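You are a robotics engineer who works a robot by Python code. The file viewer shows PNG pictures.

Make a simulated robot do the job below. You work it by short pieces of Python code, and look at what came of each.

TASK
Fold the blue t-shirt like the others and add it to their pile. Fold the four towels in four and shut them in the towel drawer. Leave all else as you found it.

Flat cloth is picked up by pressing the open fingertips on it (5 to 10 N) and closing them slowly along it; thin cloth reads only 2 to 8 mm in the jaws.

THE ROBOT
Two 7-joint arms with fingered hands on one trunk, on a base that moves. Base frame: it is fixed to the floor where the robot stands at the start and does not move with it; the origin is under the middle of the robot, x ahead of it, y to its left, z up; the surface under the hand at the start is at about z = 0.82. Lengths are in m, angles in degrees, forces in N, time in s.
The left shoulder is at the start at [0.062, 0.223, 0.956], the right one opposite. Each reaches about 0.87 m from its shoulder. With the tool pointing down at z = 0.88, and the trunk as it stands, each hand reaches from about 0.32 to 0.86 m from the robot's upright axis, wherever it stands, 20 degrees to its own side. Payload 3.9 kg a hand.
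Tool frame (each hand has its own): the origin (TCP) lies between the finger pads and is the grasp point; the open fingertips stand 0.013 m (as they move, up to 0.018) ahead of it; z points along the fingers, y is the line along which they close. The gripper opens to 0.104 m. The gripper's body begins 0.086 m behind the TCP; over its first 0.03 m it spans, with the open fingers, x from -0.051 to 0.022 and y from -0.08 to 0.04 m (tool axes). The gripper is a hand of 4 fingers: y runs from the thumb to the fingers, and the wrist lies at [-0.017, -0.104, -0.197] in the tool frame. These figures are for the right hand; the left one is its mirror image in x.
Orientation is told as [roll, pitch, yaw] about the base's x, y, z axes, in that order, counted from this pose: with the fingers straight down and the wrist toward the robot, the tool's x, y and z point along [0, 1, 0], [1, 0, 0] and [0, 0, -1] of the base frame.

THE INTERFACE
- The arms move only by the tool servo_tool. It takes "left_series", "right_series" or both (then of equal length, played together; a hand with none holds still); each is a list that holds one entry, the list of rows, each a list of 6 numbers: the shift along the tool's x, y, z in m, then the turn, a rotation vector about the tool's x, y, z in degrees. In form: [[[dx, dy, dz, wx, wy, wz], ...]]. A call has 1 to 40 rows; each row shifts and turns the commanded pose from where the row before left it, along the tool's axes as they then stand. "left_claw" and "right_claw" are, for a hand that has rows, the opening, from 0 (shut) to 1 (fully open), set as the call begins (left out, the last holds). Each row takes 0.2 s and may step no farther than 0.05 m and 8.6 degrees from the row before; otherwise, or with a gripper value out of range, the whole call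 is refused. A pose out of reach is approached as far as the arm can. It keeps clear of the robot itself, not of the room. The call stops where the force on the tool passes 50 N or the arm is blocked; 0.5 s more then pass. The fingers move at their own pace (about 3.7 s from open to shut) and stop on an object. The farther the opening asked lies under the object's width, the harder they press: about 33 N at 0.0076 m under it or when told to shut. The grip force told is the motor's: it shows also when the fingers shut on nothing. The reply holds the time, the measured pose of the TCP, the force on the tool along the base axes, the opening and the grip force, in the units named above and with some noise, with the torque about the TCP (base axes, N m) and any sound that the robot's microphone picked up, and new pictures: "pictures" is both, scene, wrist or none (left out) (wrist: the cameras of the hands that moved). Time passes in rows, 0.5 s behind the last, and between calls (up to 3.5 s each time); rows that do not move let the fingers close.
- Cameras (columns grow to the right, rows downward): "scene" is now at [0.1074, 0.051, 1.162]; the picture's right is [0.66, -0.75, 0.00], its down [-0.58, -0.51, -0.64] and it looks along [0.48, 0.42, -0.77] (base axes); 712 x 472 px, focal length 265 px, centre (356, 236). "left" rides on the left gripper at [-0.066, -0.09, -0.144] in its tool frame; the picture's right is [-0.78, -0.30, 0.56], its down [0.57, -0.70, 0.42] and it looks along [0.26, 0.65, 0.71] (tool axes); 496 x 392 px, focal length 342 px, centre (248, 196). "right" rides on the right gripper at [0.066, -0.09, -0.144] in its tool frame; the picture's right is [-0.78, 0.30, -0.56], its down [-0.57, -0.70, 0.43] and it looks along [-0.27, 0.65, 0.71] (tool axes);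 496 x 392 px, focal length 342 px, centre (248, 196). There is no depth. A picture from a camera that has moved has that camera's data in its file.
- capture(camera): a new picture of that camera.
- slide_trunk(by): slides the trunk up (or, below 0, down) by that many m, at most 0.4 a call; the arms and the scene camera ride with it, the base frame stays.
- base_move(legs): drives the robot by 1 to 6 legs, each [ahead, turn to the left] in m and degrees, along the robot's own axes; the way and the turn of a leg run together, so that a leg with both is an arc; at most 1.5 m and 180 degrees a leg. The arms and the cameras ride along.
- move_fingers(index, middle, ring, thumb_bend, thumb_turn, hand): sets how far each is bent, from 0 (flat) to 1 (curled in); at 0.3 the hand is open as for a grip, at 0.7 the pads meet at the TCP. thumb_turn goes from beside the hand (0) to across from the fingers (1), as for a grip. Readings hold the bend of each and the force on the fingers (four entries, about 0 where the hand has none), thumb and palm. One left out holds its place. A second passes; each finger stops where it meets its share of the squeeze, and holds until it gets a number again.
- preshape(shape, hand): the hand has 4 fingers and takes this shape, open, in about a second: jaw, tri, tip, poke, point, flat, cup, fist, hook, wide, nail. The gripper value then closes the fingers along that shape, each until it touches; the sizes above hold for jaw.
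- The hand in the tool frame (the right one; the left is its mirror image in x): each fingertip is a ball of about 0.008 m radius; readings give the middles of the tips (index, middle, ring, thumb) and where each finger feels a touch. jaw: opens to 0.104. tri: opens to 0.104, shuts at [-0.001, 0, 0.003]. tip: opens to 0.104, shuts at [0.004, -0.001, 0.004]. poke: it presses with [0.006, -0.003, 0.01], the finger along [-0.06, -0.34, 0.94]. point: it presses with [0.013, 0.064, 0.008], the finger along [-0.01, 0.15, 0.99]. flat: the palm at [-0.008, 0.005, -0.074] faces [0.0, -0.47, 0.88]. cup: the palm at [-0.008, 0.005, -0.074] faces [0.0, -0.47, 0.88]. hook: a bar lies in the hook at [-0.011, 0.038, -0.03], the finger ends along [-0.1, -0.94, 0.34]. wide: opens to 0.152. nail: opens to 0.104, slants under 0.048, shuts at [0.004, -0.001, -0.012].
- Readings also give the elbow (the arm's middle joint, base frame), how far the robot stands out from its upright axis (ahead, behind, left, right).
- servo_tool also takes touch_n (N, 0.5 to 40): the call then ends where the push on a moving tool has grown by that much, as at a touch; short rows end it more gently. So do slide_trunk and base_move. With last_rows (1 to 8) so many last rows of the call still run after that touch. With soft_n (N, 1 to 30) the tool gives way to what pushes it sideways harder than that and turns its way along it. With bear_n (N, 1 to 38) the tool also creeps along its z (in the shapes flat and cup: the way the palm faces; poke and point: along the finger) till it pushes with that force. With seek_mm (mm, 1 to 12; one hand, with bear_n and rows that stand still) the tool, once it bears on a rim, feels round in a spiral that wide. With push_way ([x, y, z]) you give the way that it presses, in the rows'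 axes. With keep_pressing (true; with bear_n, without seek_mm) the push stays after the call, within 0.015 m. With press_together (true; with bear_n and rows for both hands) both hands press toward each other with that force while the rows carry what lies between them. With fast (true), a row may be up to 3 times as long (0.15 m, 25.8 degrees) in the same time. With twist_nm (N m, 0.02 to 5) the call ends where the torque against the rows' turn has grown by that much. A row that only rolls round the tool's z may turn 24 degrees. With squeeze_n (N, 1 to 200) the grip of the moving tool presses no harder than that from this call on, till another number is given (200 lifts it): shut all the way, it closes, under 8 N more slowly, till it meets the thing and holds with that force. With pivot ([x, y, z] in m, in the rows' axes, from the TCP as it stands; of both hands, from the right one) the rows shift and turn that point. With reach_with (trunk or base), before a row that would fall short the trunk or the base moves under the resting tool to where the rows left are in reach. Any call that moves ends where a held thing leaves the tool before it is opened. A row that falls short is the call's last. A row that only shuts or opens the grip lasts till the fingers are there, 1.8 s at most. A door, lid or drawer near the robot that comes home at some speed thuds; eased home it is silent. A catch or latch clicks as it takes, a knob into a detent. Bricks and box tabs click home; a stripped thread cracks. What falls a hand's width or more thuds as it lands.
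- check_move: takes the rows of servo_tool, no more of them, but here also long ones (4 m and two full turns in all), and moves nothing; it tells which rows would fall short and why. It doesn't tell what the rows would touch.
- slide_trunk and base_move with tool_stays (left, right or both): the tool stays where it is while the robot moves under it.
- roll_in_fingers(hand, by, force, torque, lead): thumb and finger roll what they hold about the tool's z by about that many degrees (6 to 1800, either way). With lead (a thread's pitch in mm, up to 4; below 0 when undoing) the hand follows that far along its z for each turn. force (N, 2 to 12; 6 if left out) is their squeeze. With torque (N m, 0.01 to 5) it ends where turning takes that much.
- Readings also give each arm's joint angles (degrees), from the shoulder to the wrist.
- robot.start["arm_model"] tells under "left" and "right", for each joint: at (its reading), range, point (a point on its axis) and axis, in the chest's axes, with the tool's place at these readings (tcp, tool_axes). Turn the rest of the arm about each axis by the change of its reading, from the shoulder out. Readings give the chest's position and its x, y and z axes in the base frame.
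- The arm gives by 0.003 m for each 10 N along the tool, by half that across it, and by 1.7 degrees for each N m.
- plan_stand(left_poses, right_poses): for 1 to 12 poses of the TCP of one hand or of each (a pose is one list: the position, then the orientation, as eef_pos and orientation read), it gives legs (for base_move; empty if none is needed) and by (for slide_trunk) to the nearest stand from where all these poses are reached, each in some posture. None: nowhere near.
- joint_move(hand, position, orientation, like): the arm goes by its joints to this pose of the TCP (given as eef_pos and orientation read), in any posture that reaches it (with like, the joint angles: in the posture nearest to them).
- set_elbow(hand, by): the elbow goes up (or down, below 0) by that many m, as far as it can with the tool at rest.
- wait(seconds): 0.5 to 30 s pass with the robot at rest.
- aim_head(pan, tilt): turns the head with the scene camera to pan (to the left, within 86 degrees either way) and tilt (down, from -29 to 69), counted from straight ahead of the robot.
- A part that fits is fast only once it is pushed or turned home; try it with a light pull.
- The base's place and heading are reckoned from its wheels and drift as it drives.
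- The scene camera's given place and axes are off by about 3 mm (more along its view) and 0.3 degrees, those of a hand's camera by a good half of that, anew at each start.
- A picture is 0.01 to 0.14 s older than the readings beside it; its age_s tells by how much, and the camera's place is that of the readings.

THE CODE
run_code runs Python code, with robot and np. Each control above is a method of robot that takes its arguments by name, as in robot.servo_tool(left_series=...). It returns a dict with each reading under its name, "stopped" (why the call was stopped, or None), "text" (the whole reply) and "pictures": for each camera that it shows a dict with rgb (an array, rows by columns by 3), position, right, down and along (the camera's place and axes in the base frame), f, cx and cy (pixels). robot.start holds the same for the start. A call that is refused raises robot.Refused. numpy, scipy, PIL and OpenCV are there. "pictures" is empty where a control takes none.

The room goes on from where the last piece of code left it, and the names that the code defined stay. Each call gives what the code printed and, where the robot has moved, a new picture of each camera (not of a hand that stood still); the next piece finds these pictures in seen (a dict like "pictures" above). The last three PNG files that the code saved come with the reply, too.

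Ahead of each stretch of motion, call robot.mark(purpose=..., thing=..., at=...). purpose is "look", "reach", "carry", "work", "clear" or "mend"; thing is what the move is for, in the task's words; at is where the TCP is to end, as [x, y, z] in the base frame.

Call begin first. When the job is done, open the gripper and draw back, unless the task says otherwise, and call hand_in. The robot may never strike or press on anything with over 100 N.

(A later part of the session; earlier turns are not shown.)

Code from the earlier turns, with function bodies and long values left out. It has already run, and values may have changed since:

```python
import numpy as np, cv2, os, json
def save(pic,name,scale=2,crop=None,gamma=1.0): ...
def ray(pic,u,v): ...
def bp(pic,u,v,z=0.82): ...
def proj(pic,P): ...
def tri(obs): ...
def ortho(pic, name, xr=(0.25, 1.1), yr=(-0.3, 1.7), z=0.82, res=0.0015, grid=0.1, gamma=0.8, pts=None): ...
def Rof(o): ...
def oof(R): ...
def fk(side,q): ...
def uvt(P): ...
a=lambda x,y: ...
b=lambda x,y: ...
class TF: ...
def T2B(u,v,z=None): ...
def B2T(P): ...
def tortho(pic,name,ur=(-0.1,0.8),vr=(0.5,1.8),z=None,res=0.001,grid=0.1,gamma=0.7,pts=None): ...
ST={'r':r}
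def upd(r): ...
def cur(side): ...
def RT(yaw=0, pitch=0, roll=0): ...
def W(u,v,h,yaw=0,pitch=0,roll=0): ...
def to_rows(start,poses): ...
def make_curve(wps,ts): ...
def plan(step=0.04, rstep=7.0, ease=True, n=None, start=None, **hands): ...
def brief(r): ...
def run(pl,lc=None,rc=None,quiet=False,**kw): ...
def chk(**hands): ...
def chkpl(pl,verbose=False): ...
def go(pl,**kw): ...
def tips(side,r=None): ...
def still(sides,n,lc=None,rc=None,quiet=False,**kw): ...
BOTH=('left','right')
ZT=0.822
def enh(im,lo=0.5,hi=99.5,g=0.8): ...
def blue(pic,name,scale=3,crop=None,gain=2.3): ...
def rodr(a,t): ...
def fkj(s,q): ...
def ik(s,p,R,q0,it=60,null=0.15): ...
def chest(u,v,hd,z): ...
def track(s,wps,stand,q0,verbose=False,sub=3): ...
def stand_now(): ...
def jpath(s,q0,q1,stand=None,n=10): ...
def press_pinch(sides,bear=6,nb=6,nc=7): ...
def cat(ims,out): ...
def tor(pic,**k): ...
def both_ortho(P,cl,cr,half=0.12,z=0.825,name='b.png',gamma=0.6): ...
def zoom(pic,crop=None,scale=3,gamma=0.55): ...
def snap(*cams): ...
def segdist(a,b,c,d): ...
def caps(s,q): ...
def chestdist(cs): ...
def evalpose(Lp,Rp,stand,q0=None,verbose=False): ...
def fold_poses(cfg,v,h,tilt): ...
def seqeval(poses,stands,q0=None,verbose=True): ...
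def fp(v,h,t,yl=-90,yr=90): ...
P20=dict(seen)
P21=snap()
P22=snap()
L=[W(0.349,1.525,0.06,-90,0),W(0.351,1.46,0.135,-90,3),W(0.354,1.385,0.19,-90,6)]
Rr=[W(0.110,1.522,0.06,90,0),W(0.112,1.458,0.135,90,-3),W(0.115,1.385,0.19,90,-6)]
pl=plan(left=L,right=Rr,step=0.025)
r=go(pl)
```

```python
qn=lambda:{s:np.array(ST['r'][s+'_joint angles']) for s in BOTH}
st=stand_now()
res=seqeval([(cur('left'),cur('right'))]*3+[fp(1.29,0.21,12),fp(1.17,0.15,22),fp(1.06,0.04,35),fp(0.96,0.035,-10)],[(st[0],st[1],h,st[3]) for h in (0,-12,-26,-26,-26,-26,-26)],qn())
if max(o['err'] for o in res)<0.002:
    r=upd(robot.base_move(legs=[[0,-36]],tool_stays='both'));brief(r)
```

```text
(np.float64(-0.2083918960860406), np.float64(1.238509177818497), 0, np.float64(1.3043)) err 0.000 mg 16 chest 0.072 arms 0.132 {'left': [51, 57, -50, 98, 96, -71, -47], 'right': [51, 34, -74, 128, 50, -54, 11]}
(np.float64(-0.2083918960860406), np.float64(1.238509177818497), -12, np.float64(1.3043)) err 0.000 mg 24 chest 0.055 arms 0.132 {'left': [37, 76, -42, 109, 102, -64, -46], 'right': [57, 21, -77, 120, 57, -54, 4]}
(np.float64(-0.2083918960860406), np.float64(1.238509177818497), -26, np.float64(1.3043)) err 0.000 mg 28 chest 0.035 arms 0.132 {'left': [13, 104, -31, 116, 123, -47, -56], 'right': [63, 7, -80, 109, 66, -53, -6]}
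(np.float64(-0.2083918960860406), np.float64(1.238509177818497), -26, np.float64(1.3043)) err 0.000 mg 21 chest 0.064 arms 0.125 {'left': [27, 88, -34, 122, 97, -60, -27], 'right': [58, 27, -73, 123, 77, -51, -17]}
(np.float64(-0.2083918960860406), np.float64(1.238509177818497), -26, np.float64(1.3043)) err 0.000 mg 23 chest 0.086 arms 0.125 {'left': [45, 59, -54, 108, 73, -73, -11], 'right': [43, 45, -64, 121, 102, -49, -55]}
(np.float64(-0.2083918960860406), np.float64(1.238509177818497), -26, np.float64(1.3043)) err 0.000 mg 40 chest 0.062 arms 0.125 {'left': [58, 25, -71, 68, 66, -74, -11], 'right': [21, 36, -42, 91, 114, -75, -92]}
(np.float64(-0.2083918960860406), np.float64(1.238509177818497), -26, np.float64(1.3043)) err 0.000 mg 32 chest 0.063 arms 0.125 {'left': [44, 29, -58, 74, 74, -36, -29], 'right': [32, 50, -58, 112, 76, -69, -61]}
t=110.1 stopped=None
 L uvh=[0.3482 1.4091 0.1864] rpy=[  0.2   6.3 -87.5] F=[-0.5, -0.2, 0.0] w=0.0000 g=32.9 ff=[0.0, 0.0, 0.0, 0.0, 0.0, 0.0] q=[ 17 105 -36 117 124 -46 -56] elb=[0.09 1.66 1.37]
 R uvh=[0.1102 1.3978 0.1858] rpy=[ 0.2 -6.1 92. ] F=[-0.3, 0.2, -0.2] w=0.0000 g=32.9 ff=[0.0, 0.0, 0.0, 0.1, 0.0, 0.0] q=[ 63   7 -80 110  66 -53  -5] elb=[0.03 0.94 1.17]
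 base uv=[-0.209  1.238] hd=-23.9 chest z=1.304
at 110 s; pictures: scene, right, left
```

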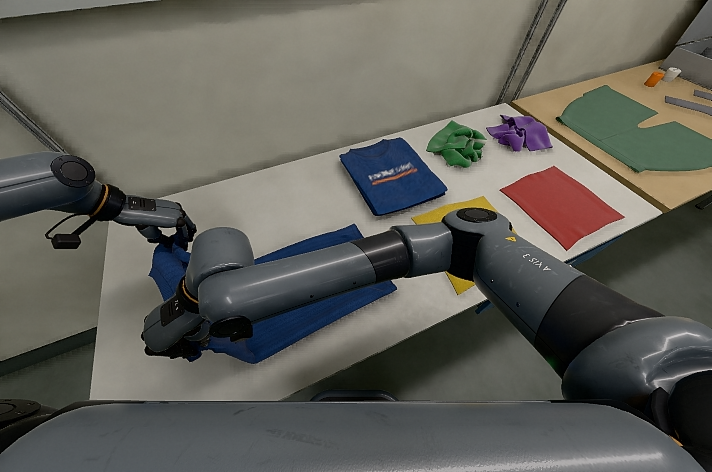

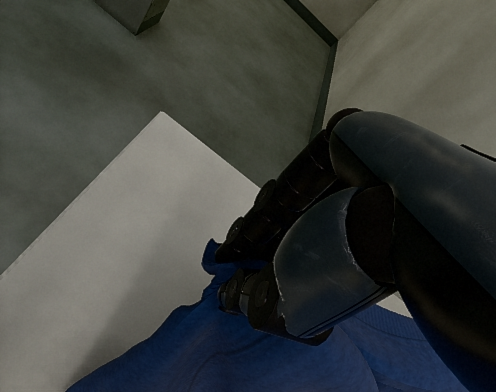

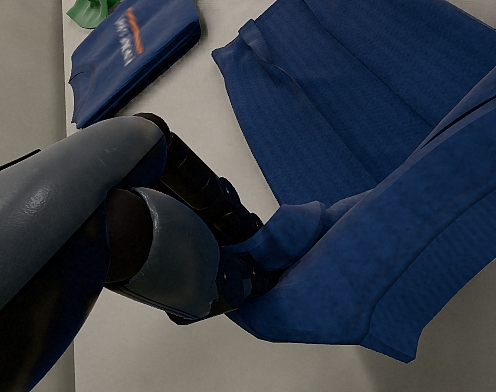

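```python
P23=dict(seen)
tortho(P23['scene'],'a.png',vr=(-0.1,1.75),ur=(-0.1,0.85),grid=0.1,res=0.00125,z=0.828,gamma=0.6)
tortho(P23['left'],'b.png',vr=(0.55,1.45),ur=(0,0.8),grid=0.05,res=0.001,z=0.828,gamma=0.6)
```

```text
at 110 s; pictures: a.png, b.png
```

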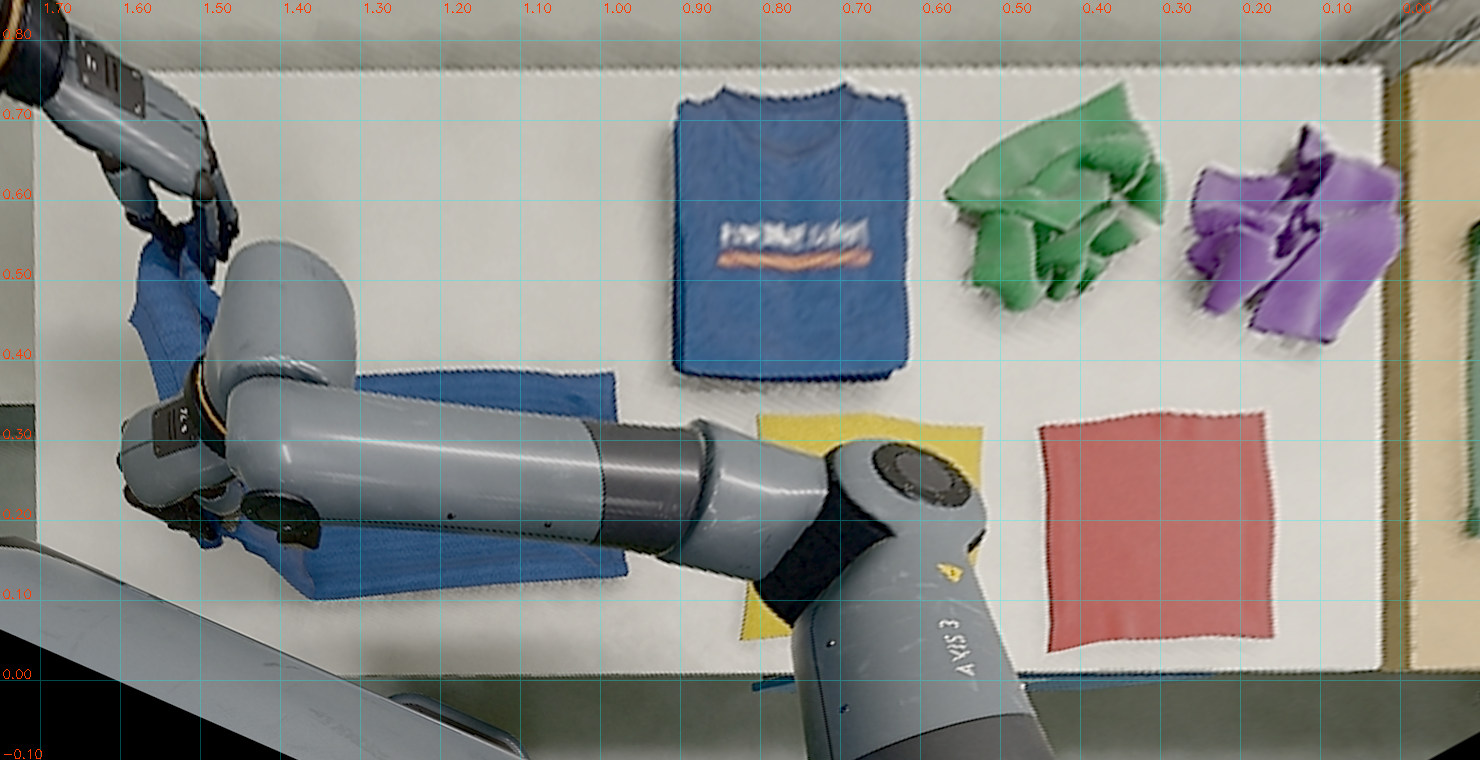

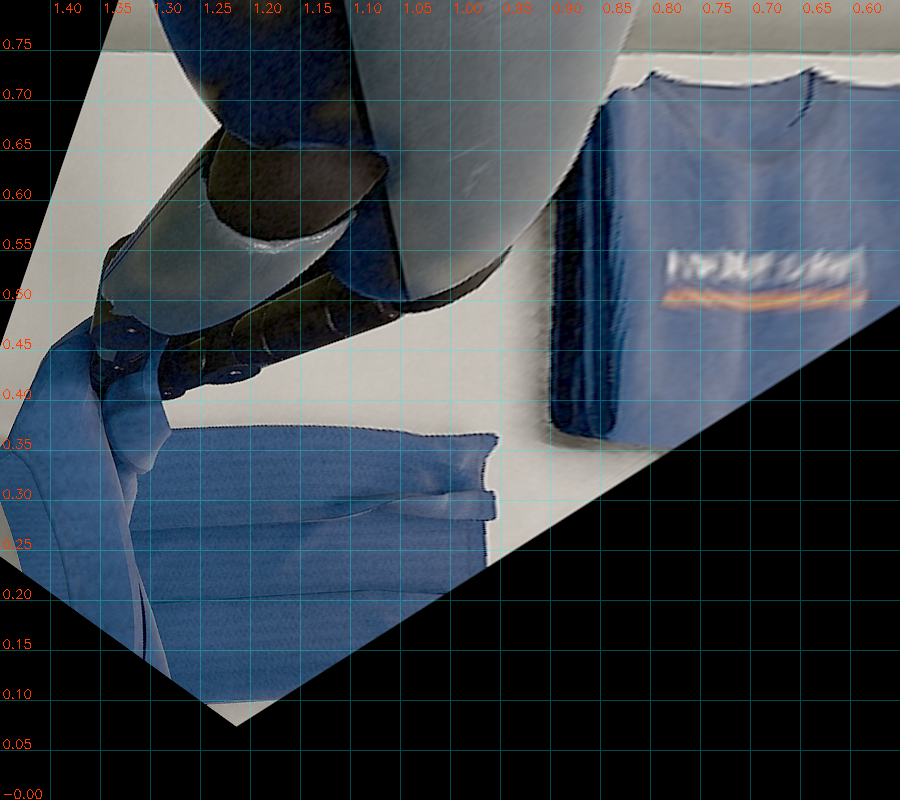

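```python
L=[W(0.355,1.30,0.215,-90,13),W(0.359,1.175,0.16,-90,24),W(0.362,1.095,0.085,-90,33),W(0.362,1.057,0.042,-90,38)]
Rr=[W(0.117,1.296,0.215,90,-13),W(0.121,1.175,0.16,90,-24),W(0.124,1.095,0.085,90,-33),W(0.124,1.057,0.042,90,-38)]
pl=plan(left=L,right=Rr,step=0.025)
r=go(pl)
P24=snap()
tortho(P24['scene'],'a.png',vr=(0.85,1.45),ur=(0,0.5),grid=0.05,res=0.0005,z=0.835,gamma=0.55)
cat([zoom(P24['left'],None,1.5,0.45),zoom(P24['right'],None,1.5,0.45)],'b.png')
```

```text
t=114.6 stopped=None
 L uvh=[0.3621 1.0567 0.0423] rpy=[  0.1  38.1 -89.6] F=[-0.8, 0.3, 0.5] w=0.0000 g=33.2 ff=[0.0, 0.0, 0.0, 0.1, 0.0, 0.0] q=[ 62  16 -71  54  67 -76 -16] elb=[0.2  1.3  1.18]
 R uvh=[0.1238 1.0569 0.0422] rpy=[  0.  -38.2  90. ] F=[-0.1, 0.5, 0.2] w=0.0000 g=32.8 ff=[0.0, 0.1, 0.0, 0.1, 0.0, 0.1] q=[ 26  42 -50  88 127 -70 -99] elb=[-0.17  0.79  1.11]
 base uv=[-0.209  1.238] hd=-23.9 chest z=1.304
  | left joints allow a turn about the tool's z of: [10.0, -100.0]
  | right joints allow a turn about the tool's z of: [60.0, -110.0]
at 115 s; pictures: scene, right, left, a.png, b.png
```

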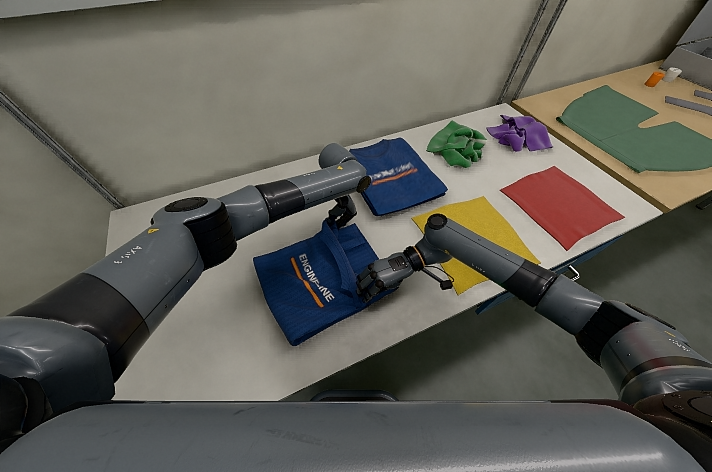

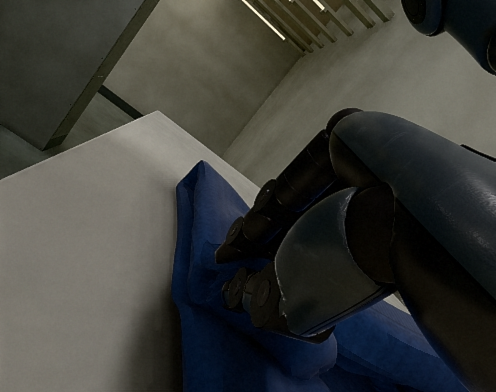

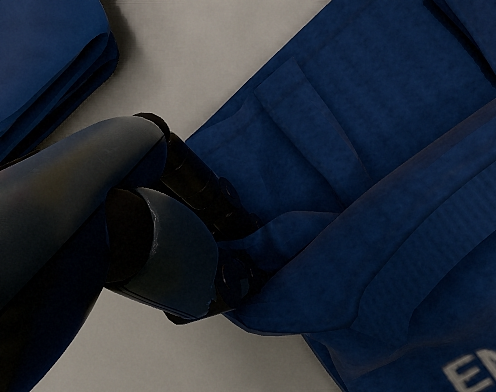

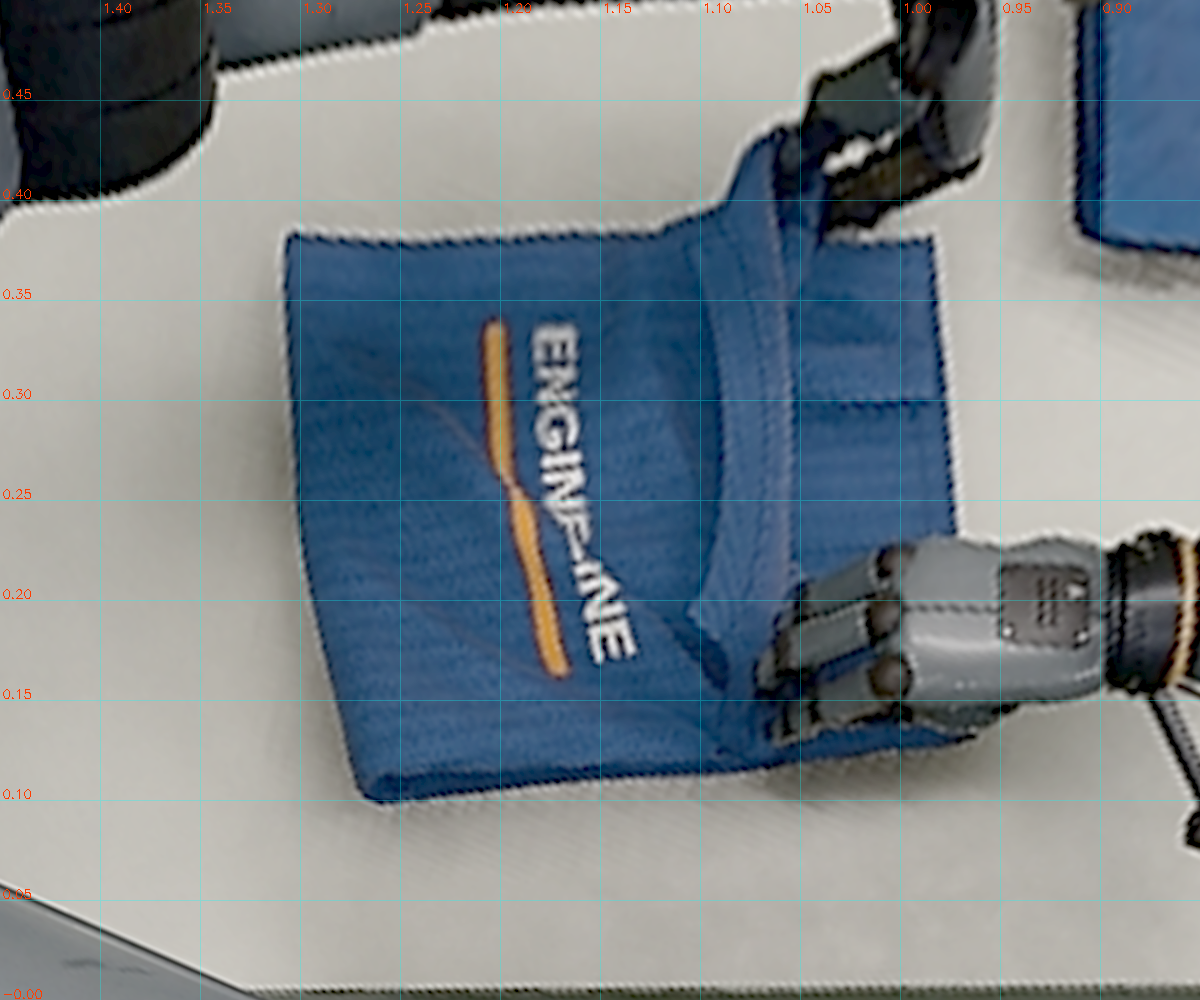

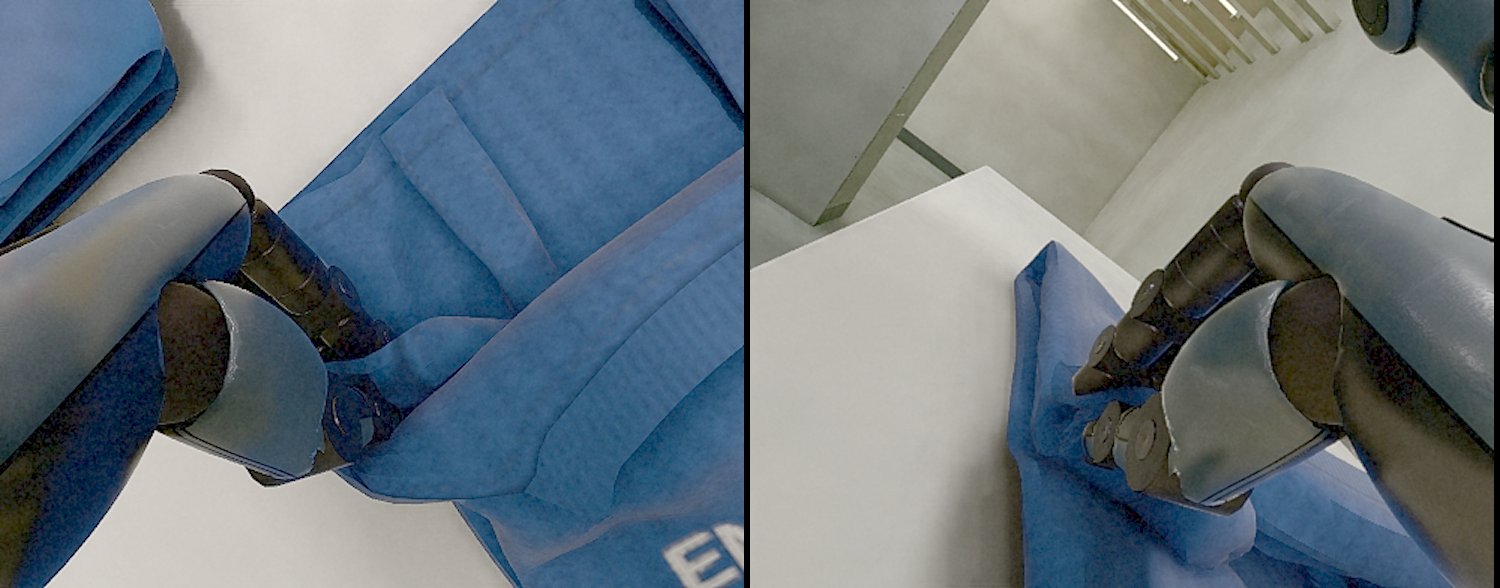

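```python
robot.mark(purpose="clear",thing="blue t-shirt",at=list(T2B(0.13,1.045,ZT+0.085)))
pl=plan(left=[W(0.362,1.046,0.048,-90,34)],right=[W(0.124,1.05,0.048,90,-34)],n=5,ease=False)
pl2=plan(left=[W(0.355,1.04,0.095,-90,10)],right=[W(0.13,1.042,0.095,90,-10)],n=6,start={s:pl[s][-1] for s in BOTH})
def join(*pls): return {s:sum([p[s] for p in pls],[]) for s in pls[0]}
r=go(join(pl,pl2),lc=0.35,rc=0.35)
P25=snap()
tortho(P25['scene'],'a.png',vr=(0.85,1.45),ur=(0,0.5),grid=0.05,res=0.0005,z=0.835,gamma=0.55)
cat([zoom(P25['left'],None,1.5,0.45),zoom(P25['right'],None,1.5,0.45)],'b.png')
```

```text
t=117.3 stopped=None
 L uvh=[0.3554 1.0405 0.0952] rpy=[  0.    9.8 -90.5] F=[0.0, 0.1, 0.0] w=0.0375 g=0.1 ff=[0.0, 0.0, 0.0, 0.1, 0.0, 0.0] q=[ 51  36 -60  86  69 -60 -15] elb=[0.21 1.42 1.17]
 R uvh=[0.1303 1.0423 0.0944] rpy=[  0.1 -10.1  89.8] F=[-1.2, 0.3, 0.0] w=0.0381 g=0.0 ff=[0.0, 0.1, 0.0, 0.1, 0.0, 0.0] q=[ 39  56 -60 115 102 -57 -65] elb=[-0.15  0.75  1.18]
 base uv=[-0.209  1.238] hd=-23.9 chest z=1.304
  | left joints allow a turn about the tool's z of: [60.0, -110.0]
  | right joints allow a turn about the tool's z of: [170.0, -160.0]
at 117 s; pictures: scene, right, left, a.png, b.png
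```

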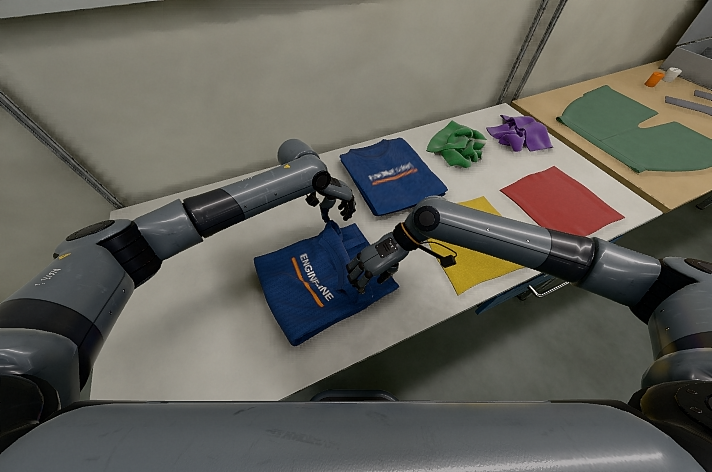

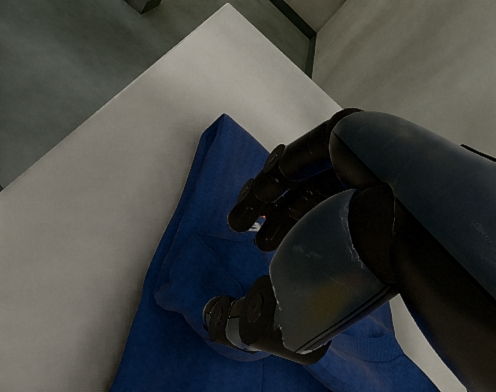

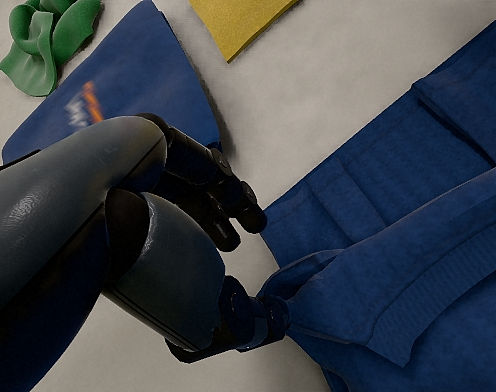

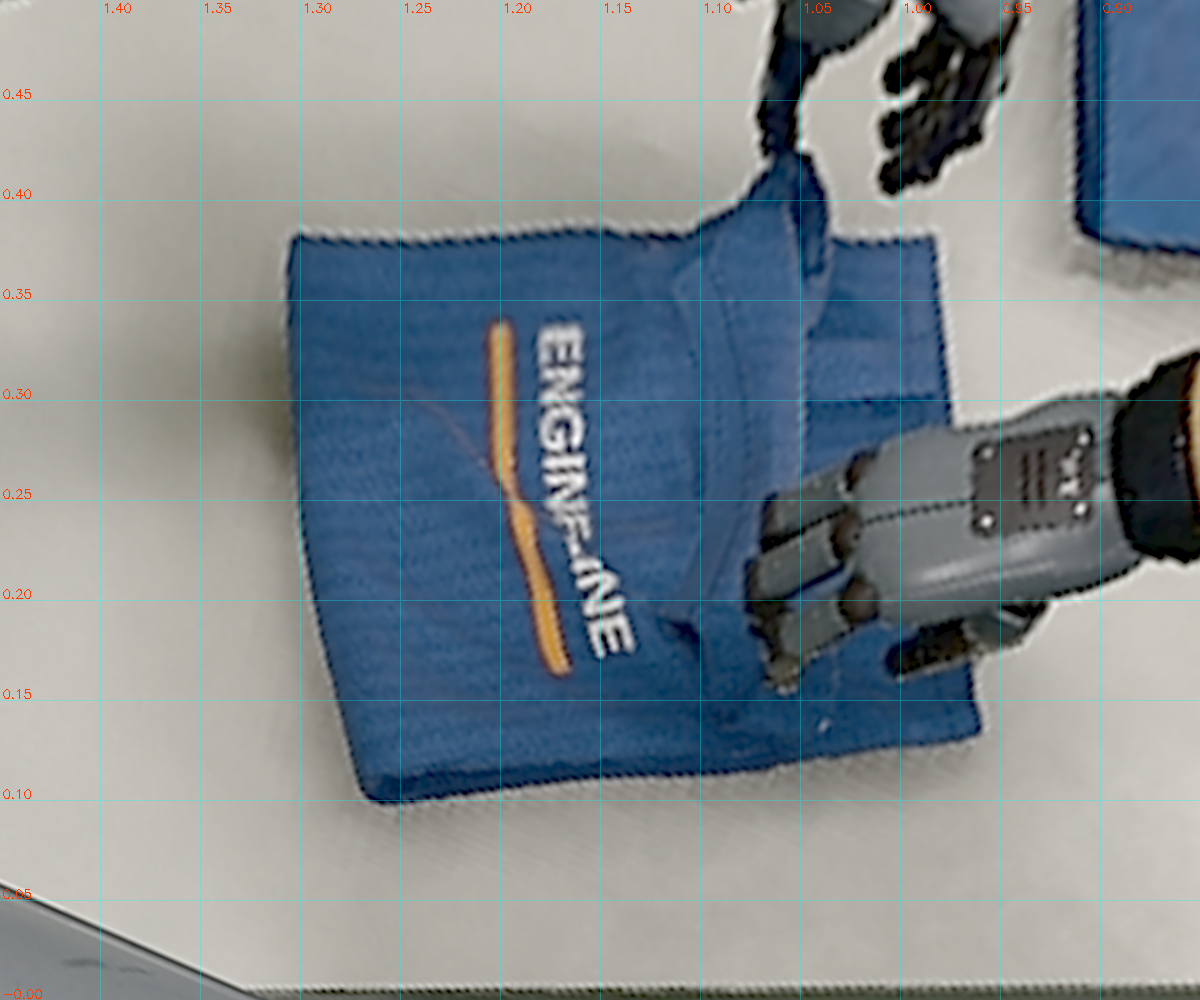

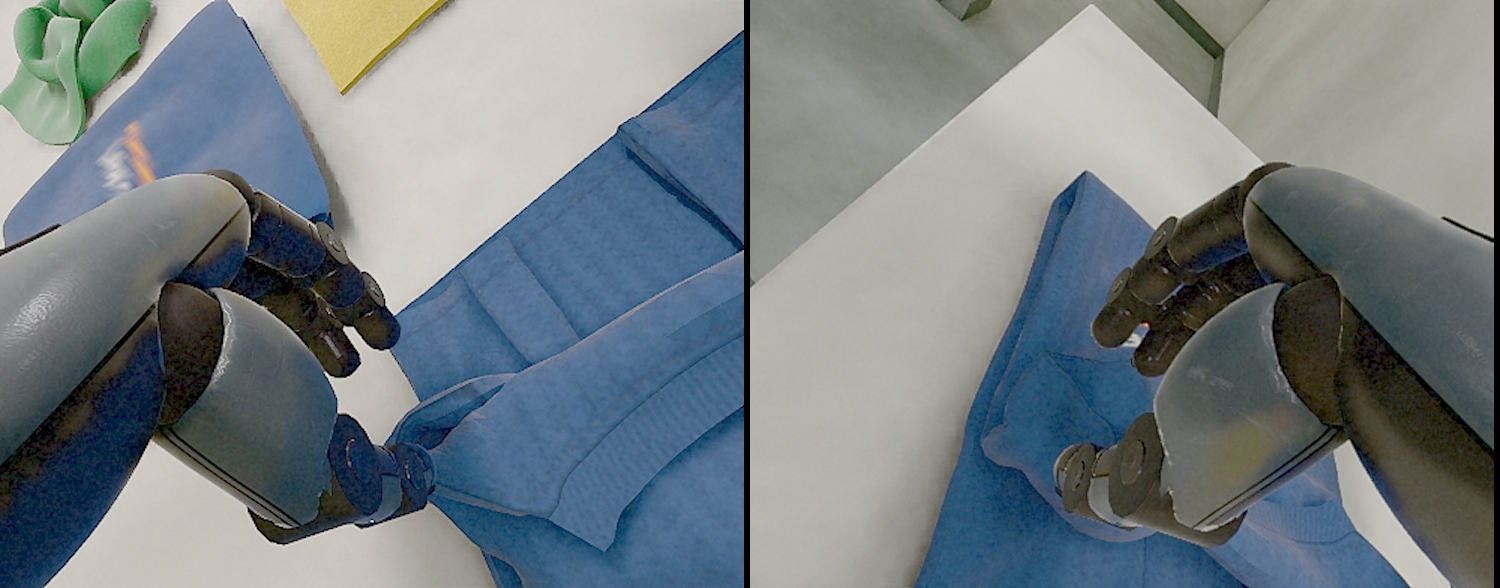

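```python
def so(pic,u,v,z):  # observation from a point read off a plan view
    return (pic,*proj(pic,T2B(u,v,z)))
def T3(obs):
    P,e=tri(obs);P=B2T(P);P[2]-=ZT;return np.round(P,3),e
print('far neck',T3([so(P25['scene'],0.355,1.113,0.835),(P25['left'],405,365.5)]))
print('near neck',T3([so(P25['scene'],0.19,1.12,0.835),(P25['right'],(1340-750)/1.5,530/1.5)]))
print('fold near',T3([so(P25['scene'],0.113,1.262,0.835),(P25['right'],(1087-750)/1.5,172/1.5)]))
cat([zoom(P25['left'],(200,200,460,392),3,0.45),zoom(P25['right'],(130,200,390,392),3,0.45)],'b.png')
cat([zoom(P25['scene'],(240,170,420,360),6,0.45)],'a.png')
both_ortho(P25,(0.32,1.06),(0.17,1.08),z=0.85,name='c.png',gamma=0.45)
```

```text
far neck (array([0.322, 1.114, 0.06 ]), [array([ 1.5, -0.1]), array([3.1, 9.7])])
near neck (array([0.211, 1.087, 0.074]), [array([  7.8, -21.2]), array([-65.7, -66.6])])
fold near (array([0.098, 1.259, 0.037]), [array([1.2, 2.8]), array([5.9, 2.2])])
at 117 s; pictures: b.png, a.png, c.png
```

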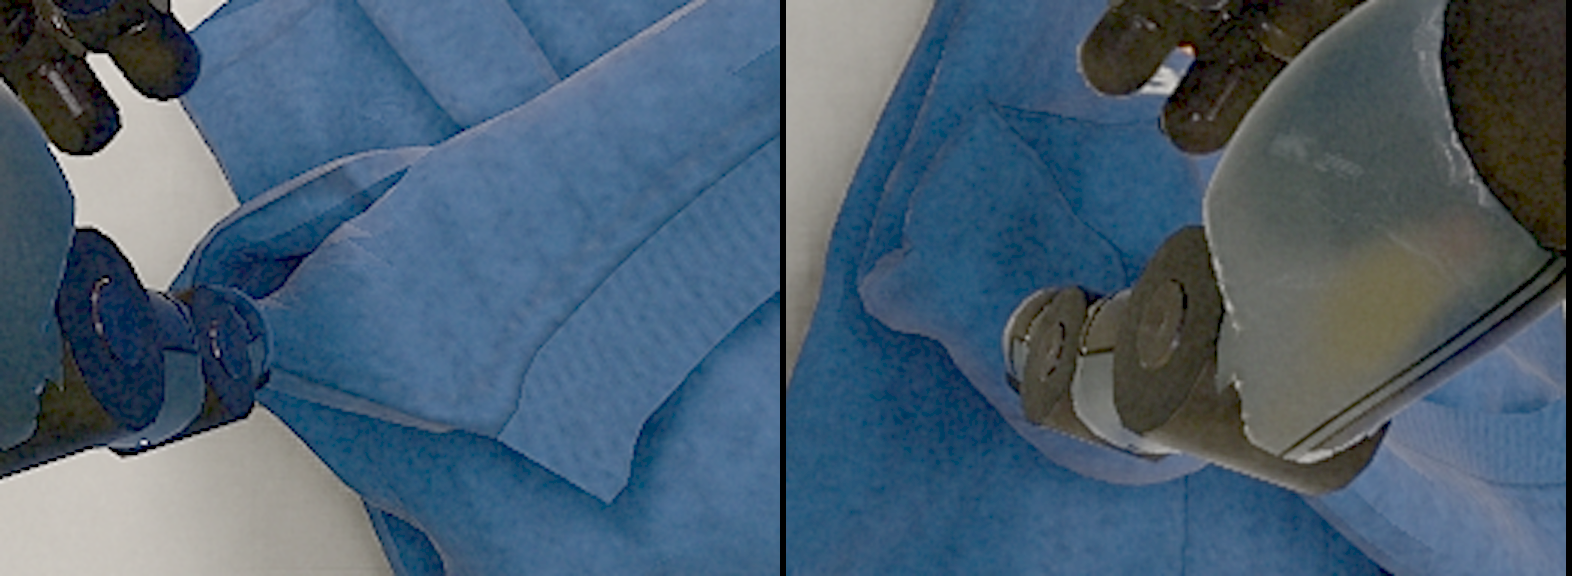

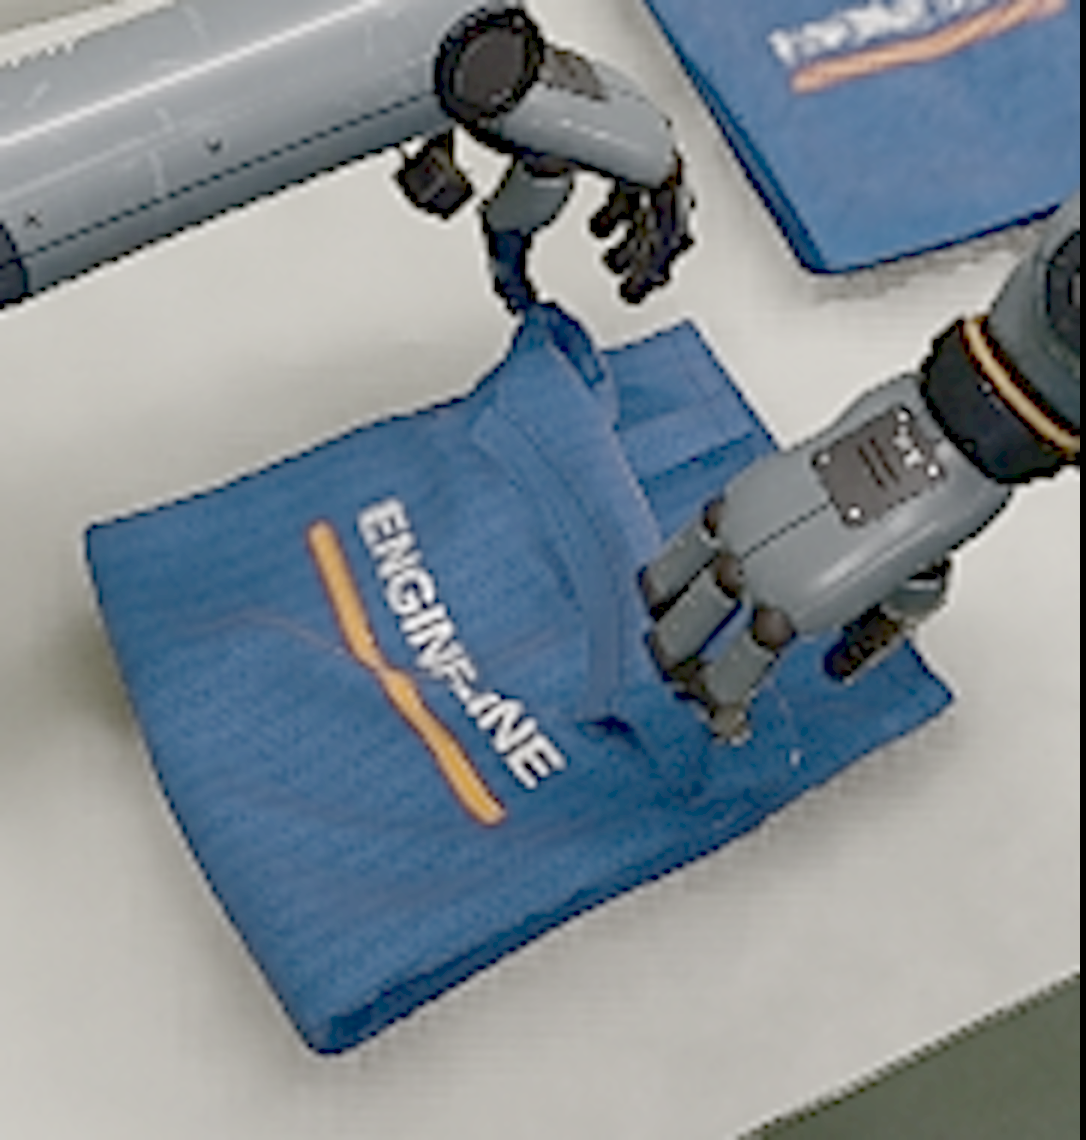

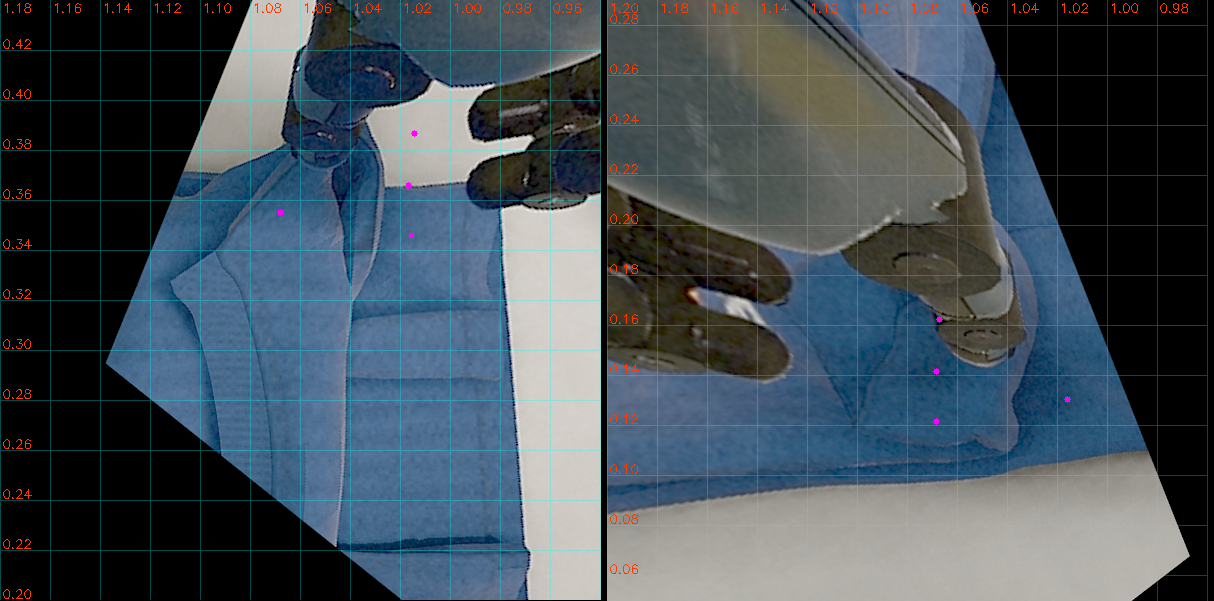

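```python
robot.mark(purpose="work",thing="blue t-shirt (turn the collar out flat)",at=list(T2B(0.15,0.97,ZT+0.042)))
L=[W(0.352,1.04,0.092,-90,0),W(0.345,1.04,0.08,-90,-12),W(0.345,1.005,0.066,-90,-20),W(0.35,0.958,0.048,-90,-20),W(0.35,0.945,0.095,-90,-10)]
Rr=[W(0.145,1.115,0.085,90,10),W(0.148,1.13,0.05,90,20),W(0.148,1.05,0.047,90,20),W(0.148,0.965,0.043,90,20),W(0.148,0.95,0.095,90,10)]
pl=plan(left=L,right=Rr,step=0.017)
r=go(pl)
P26=snap()
cat([zoom(P26['scene'],(240,170,440,360),6,0.45)],'a.png')
cat([zoom(P26['left'],None,1.5,0.45),zoom(P26['right'],None,1.5,0.45)],'b.png')
```

```text
t=122.1 stopped=None
 L uvh=[0.3505 0.9449 0.0941] rpy=[ -0.1  -9.8 -90. ] F=[0.0, 0.0, -0.1] w=0.0375 g=0.0 ff=[0.0, 0.0, 0.0, 0.0, 0.0, 0.1] q=[ 49  28 -57  78  73 -41 -23] elb=[0.2  1.39 1.15]
 R uvh=[0.1476 0.9503 0.0961] rpy=[ 0.  10.3 89.9] F=[-0.4, -0.1, 0.5] w=0.0381 g=0.1 ff=[0.0, 0.1, 0.0, 0.1, 0.0, 0.1] q=[ 51  62 -70 116  92 -62 -57] elb=[-0.14  0.73  1.24]
 base uv=[-0.209  1.238] hd=-23.9 chest z=1.304
  | left joints allow a turn about the tool's z of: [40.0, -90.0]
  | right joints allow a turn about the tool's z of: [190.0, -100.0]
at 122 s; pictures: scene, right, left, a.png, b.png
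```

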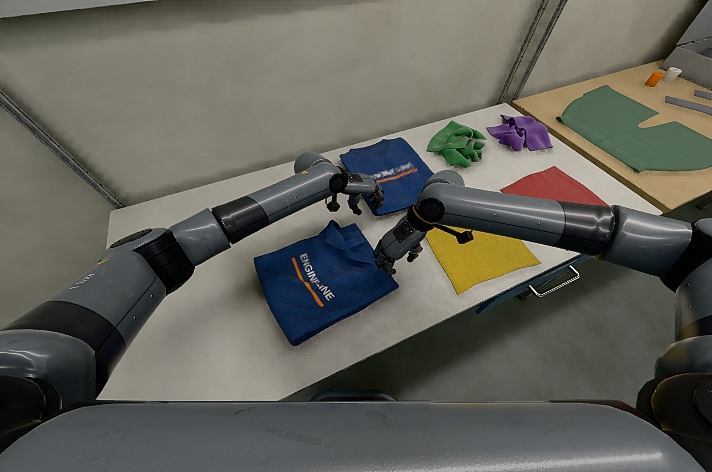

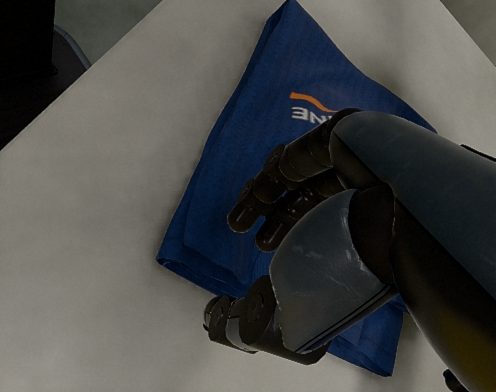

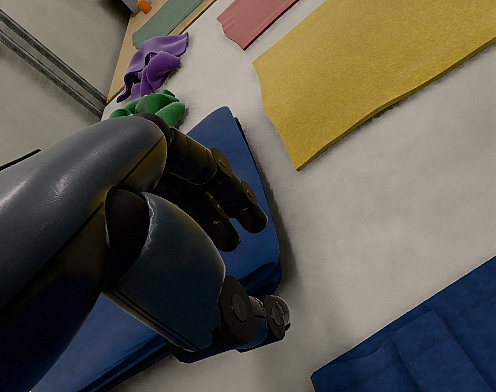

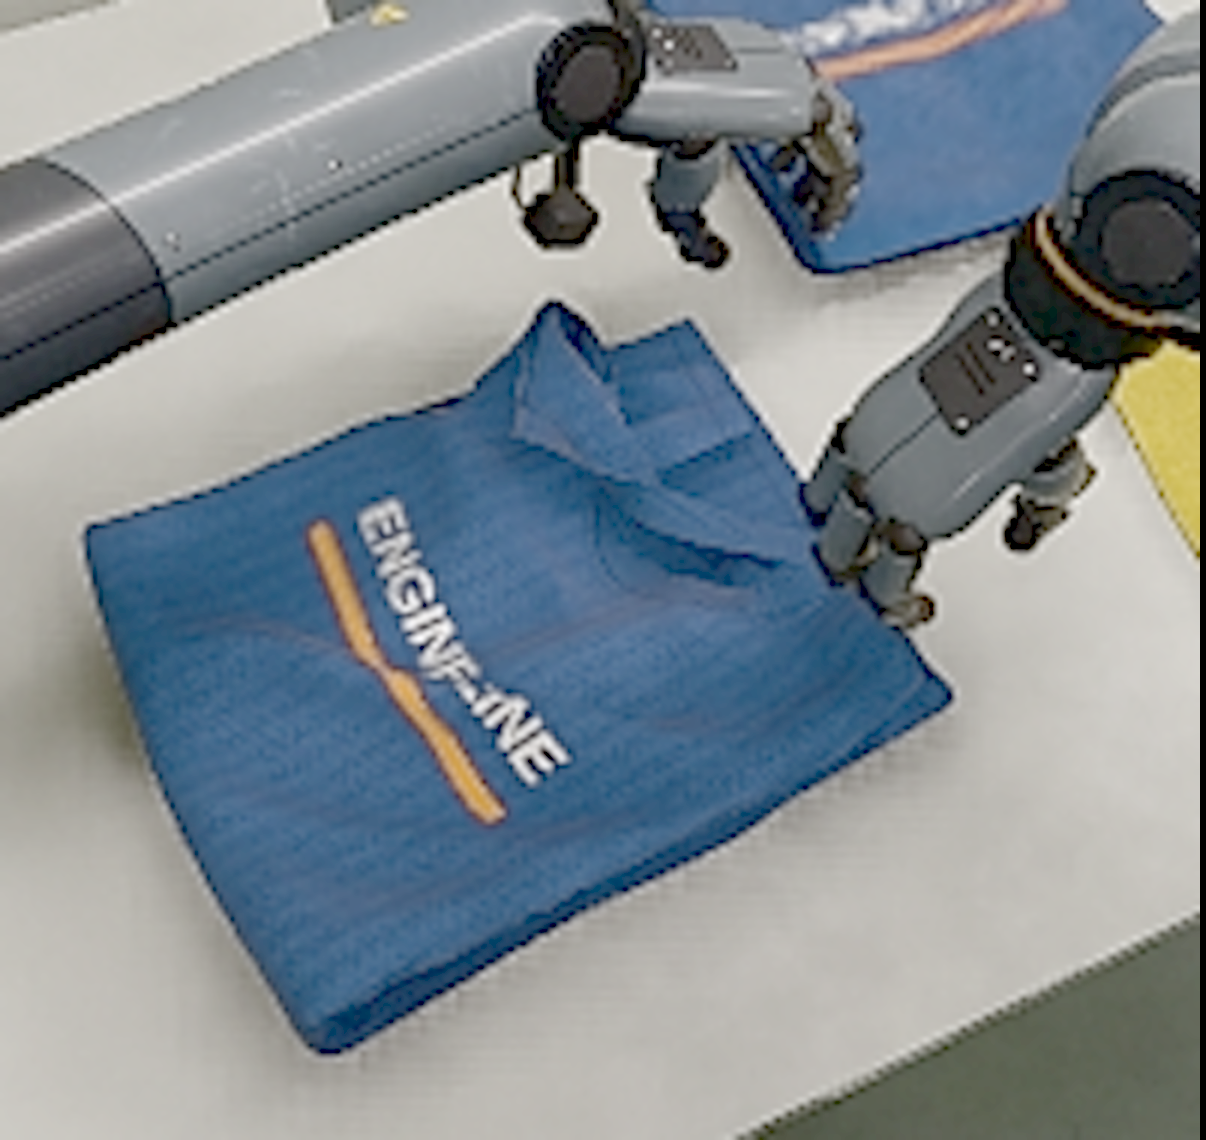

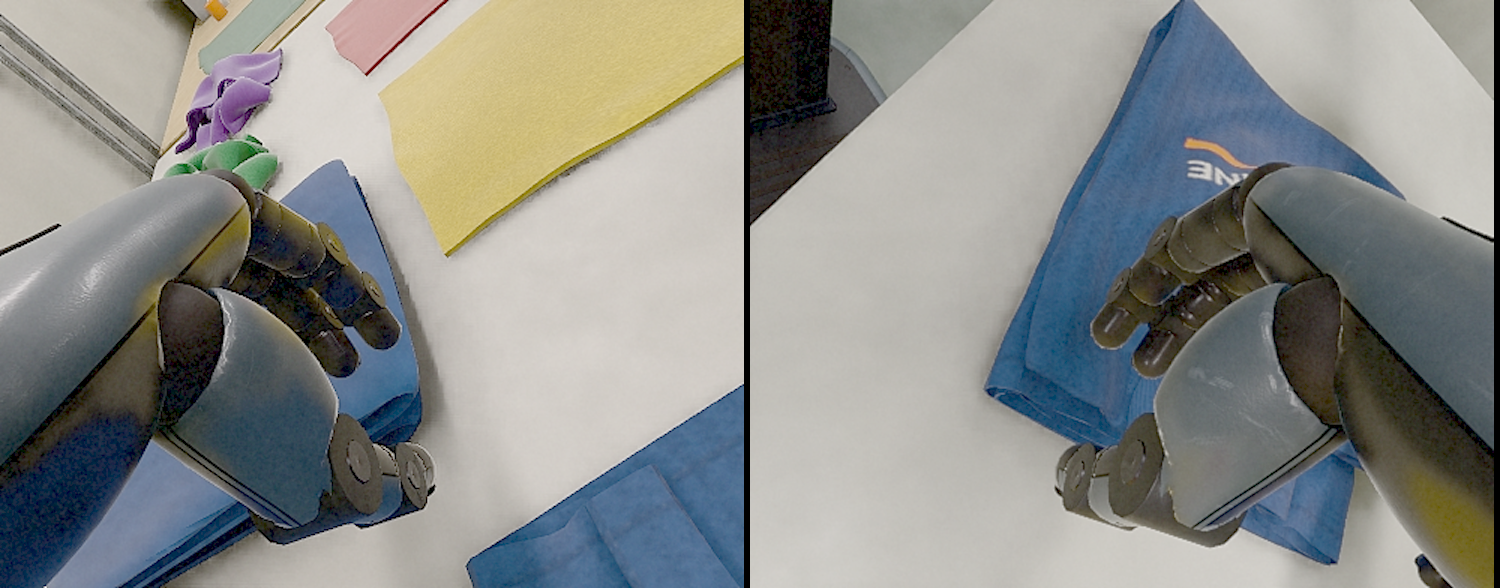

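```python
robot.mark(purpose="work",thing="blue t-shirt (turn the collar out flat)",at=list(T2B(0.335,1.01,ZT+0.043)))
L=[W(0.34,1.08,0.115,-90,5),W(0.333,1.165,0.095,-90,15),W(0.333,1.172,0.05,-90,20),W(0.335,1.09,0.047,-90,20),W(0.337,1.012,0.043,-90,20),W(0.342,1.005,0.085,-90,5)]
Rr=[W(0.148,0.955,0.10,50,6),W(0.15,0.96,0.10,20,3),W(0.15,0.965,0.10,0,0),W(0.15,0.97,0.10,-22,0),W(0.15,0.98,0.095,-44,0),W(0.152,0.99,0.085,-58,0)]
pl=plan(left=L,right=Rr,step=0.02,rstep=7.5)
print(len(pl['left']))
r=go(pl)
P27=snap()
cat([zoom(P27['scene'],(240,170,440,360),6,0.45)],'a.png')
cat([zoom(P27['left'],None,1.5,0.45),zoom(P27['right'],None,1.5,0.45)],'b.png')
both_ortho(P27,(0.32,1.03),(0.18,1.02),z=0.835,name='c.png',gamma=0.45)
```

```text
27
t=128.1 stopped=None
 L uvh=[0.3416 1.0045 0.0855] rpy=[ -0.2   5.  -89.7] F=[-0.1, 0.3, 0.1] w=0.0375 g=0.1 ff=[0.1, 0.0, 0.0, 0.0, 0.0, 0.1] q=[ 49  32 -59  84  66 -55 -14] elb=[0.21 1.41 1.16]
 R uvh=[0.1522 0.9899 0.0847] rpy=[  0.2   0.  -57.8] F=[-0.7, -0.4, 0.1] w=0.0381 g=0.0 ff=[0.0, 0.0, 0.0, 0.0, 0.0, 0.0] q=[  14   28  -61  117  -12 -104   96] elb=[-0.2   0.87  1.05]
 base uv=[-0.209  1.238] hd=-23.9 chest z=1.304
  | left joints allow a turn about the tool's z of: [60.0, -50.0]
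  | right joints allow a turn about the tool's z of: [30.0, -250.0]
at 128 s; pictures: scene, right, left, a.png, b.png, c.png
```

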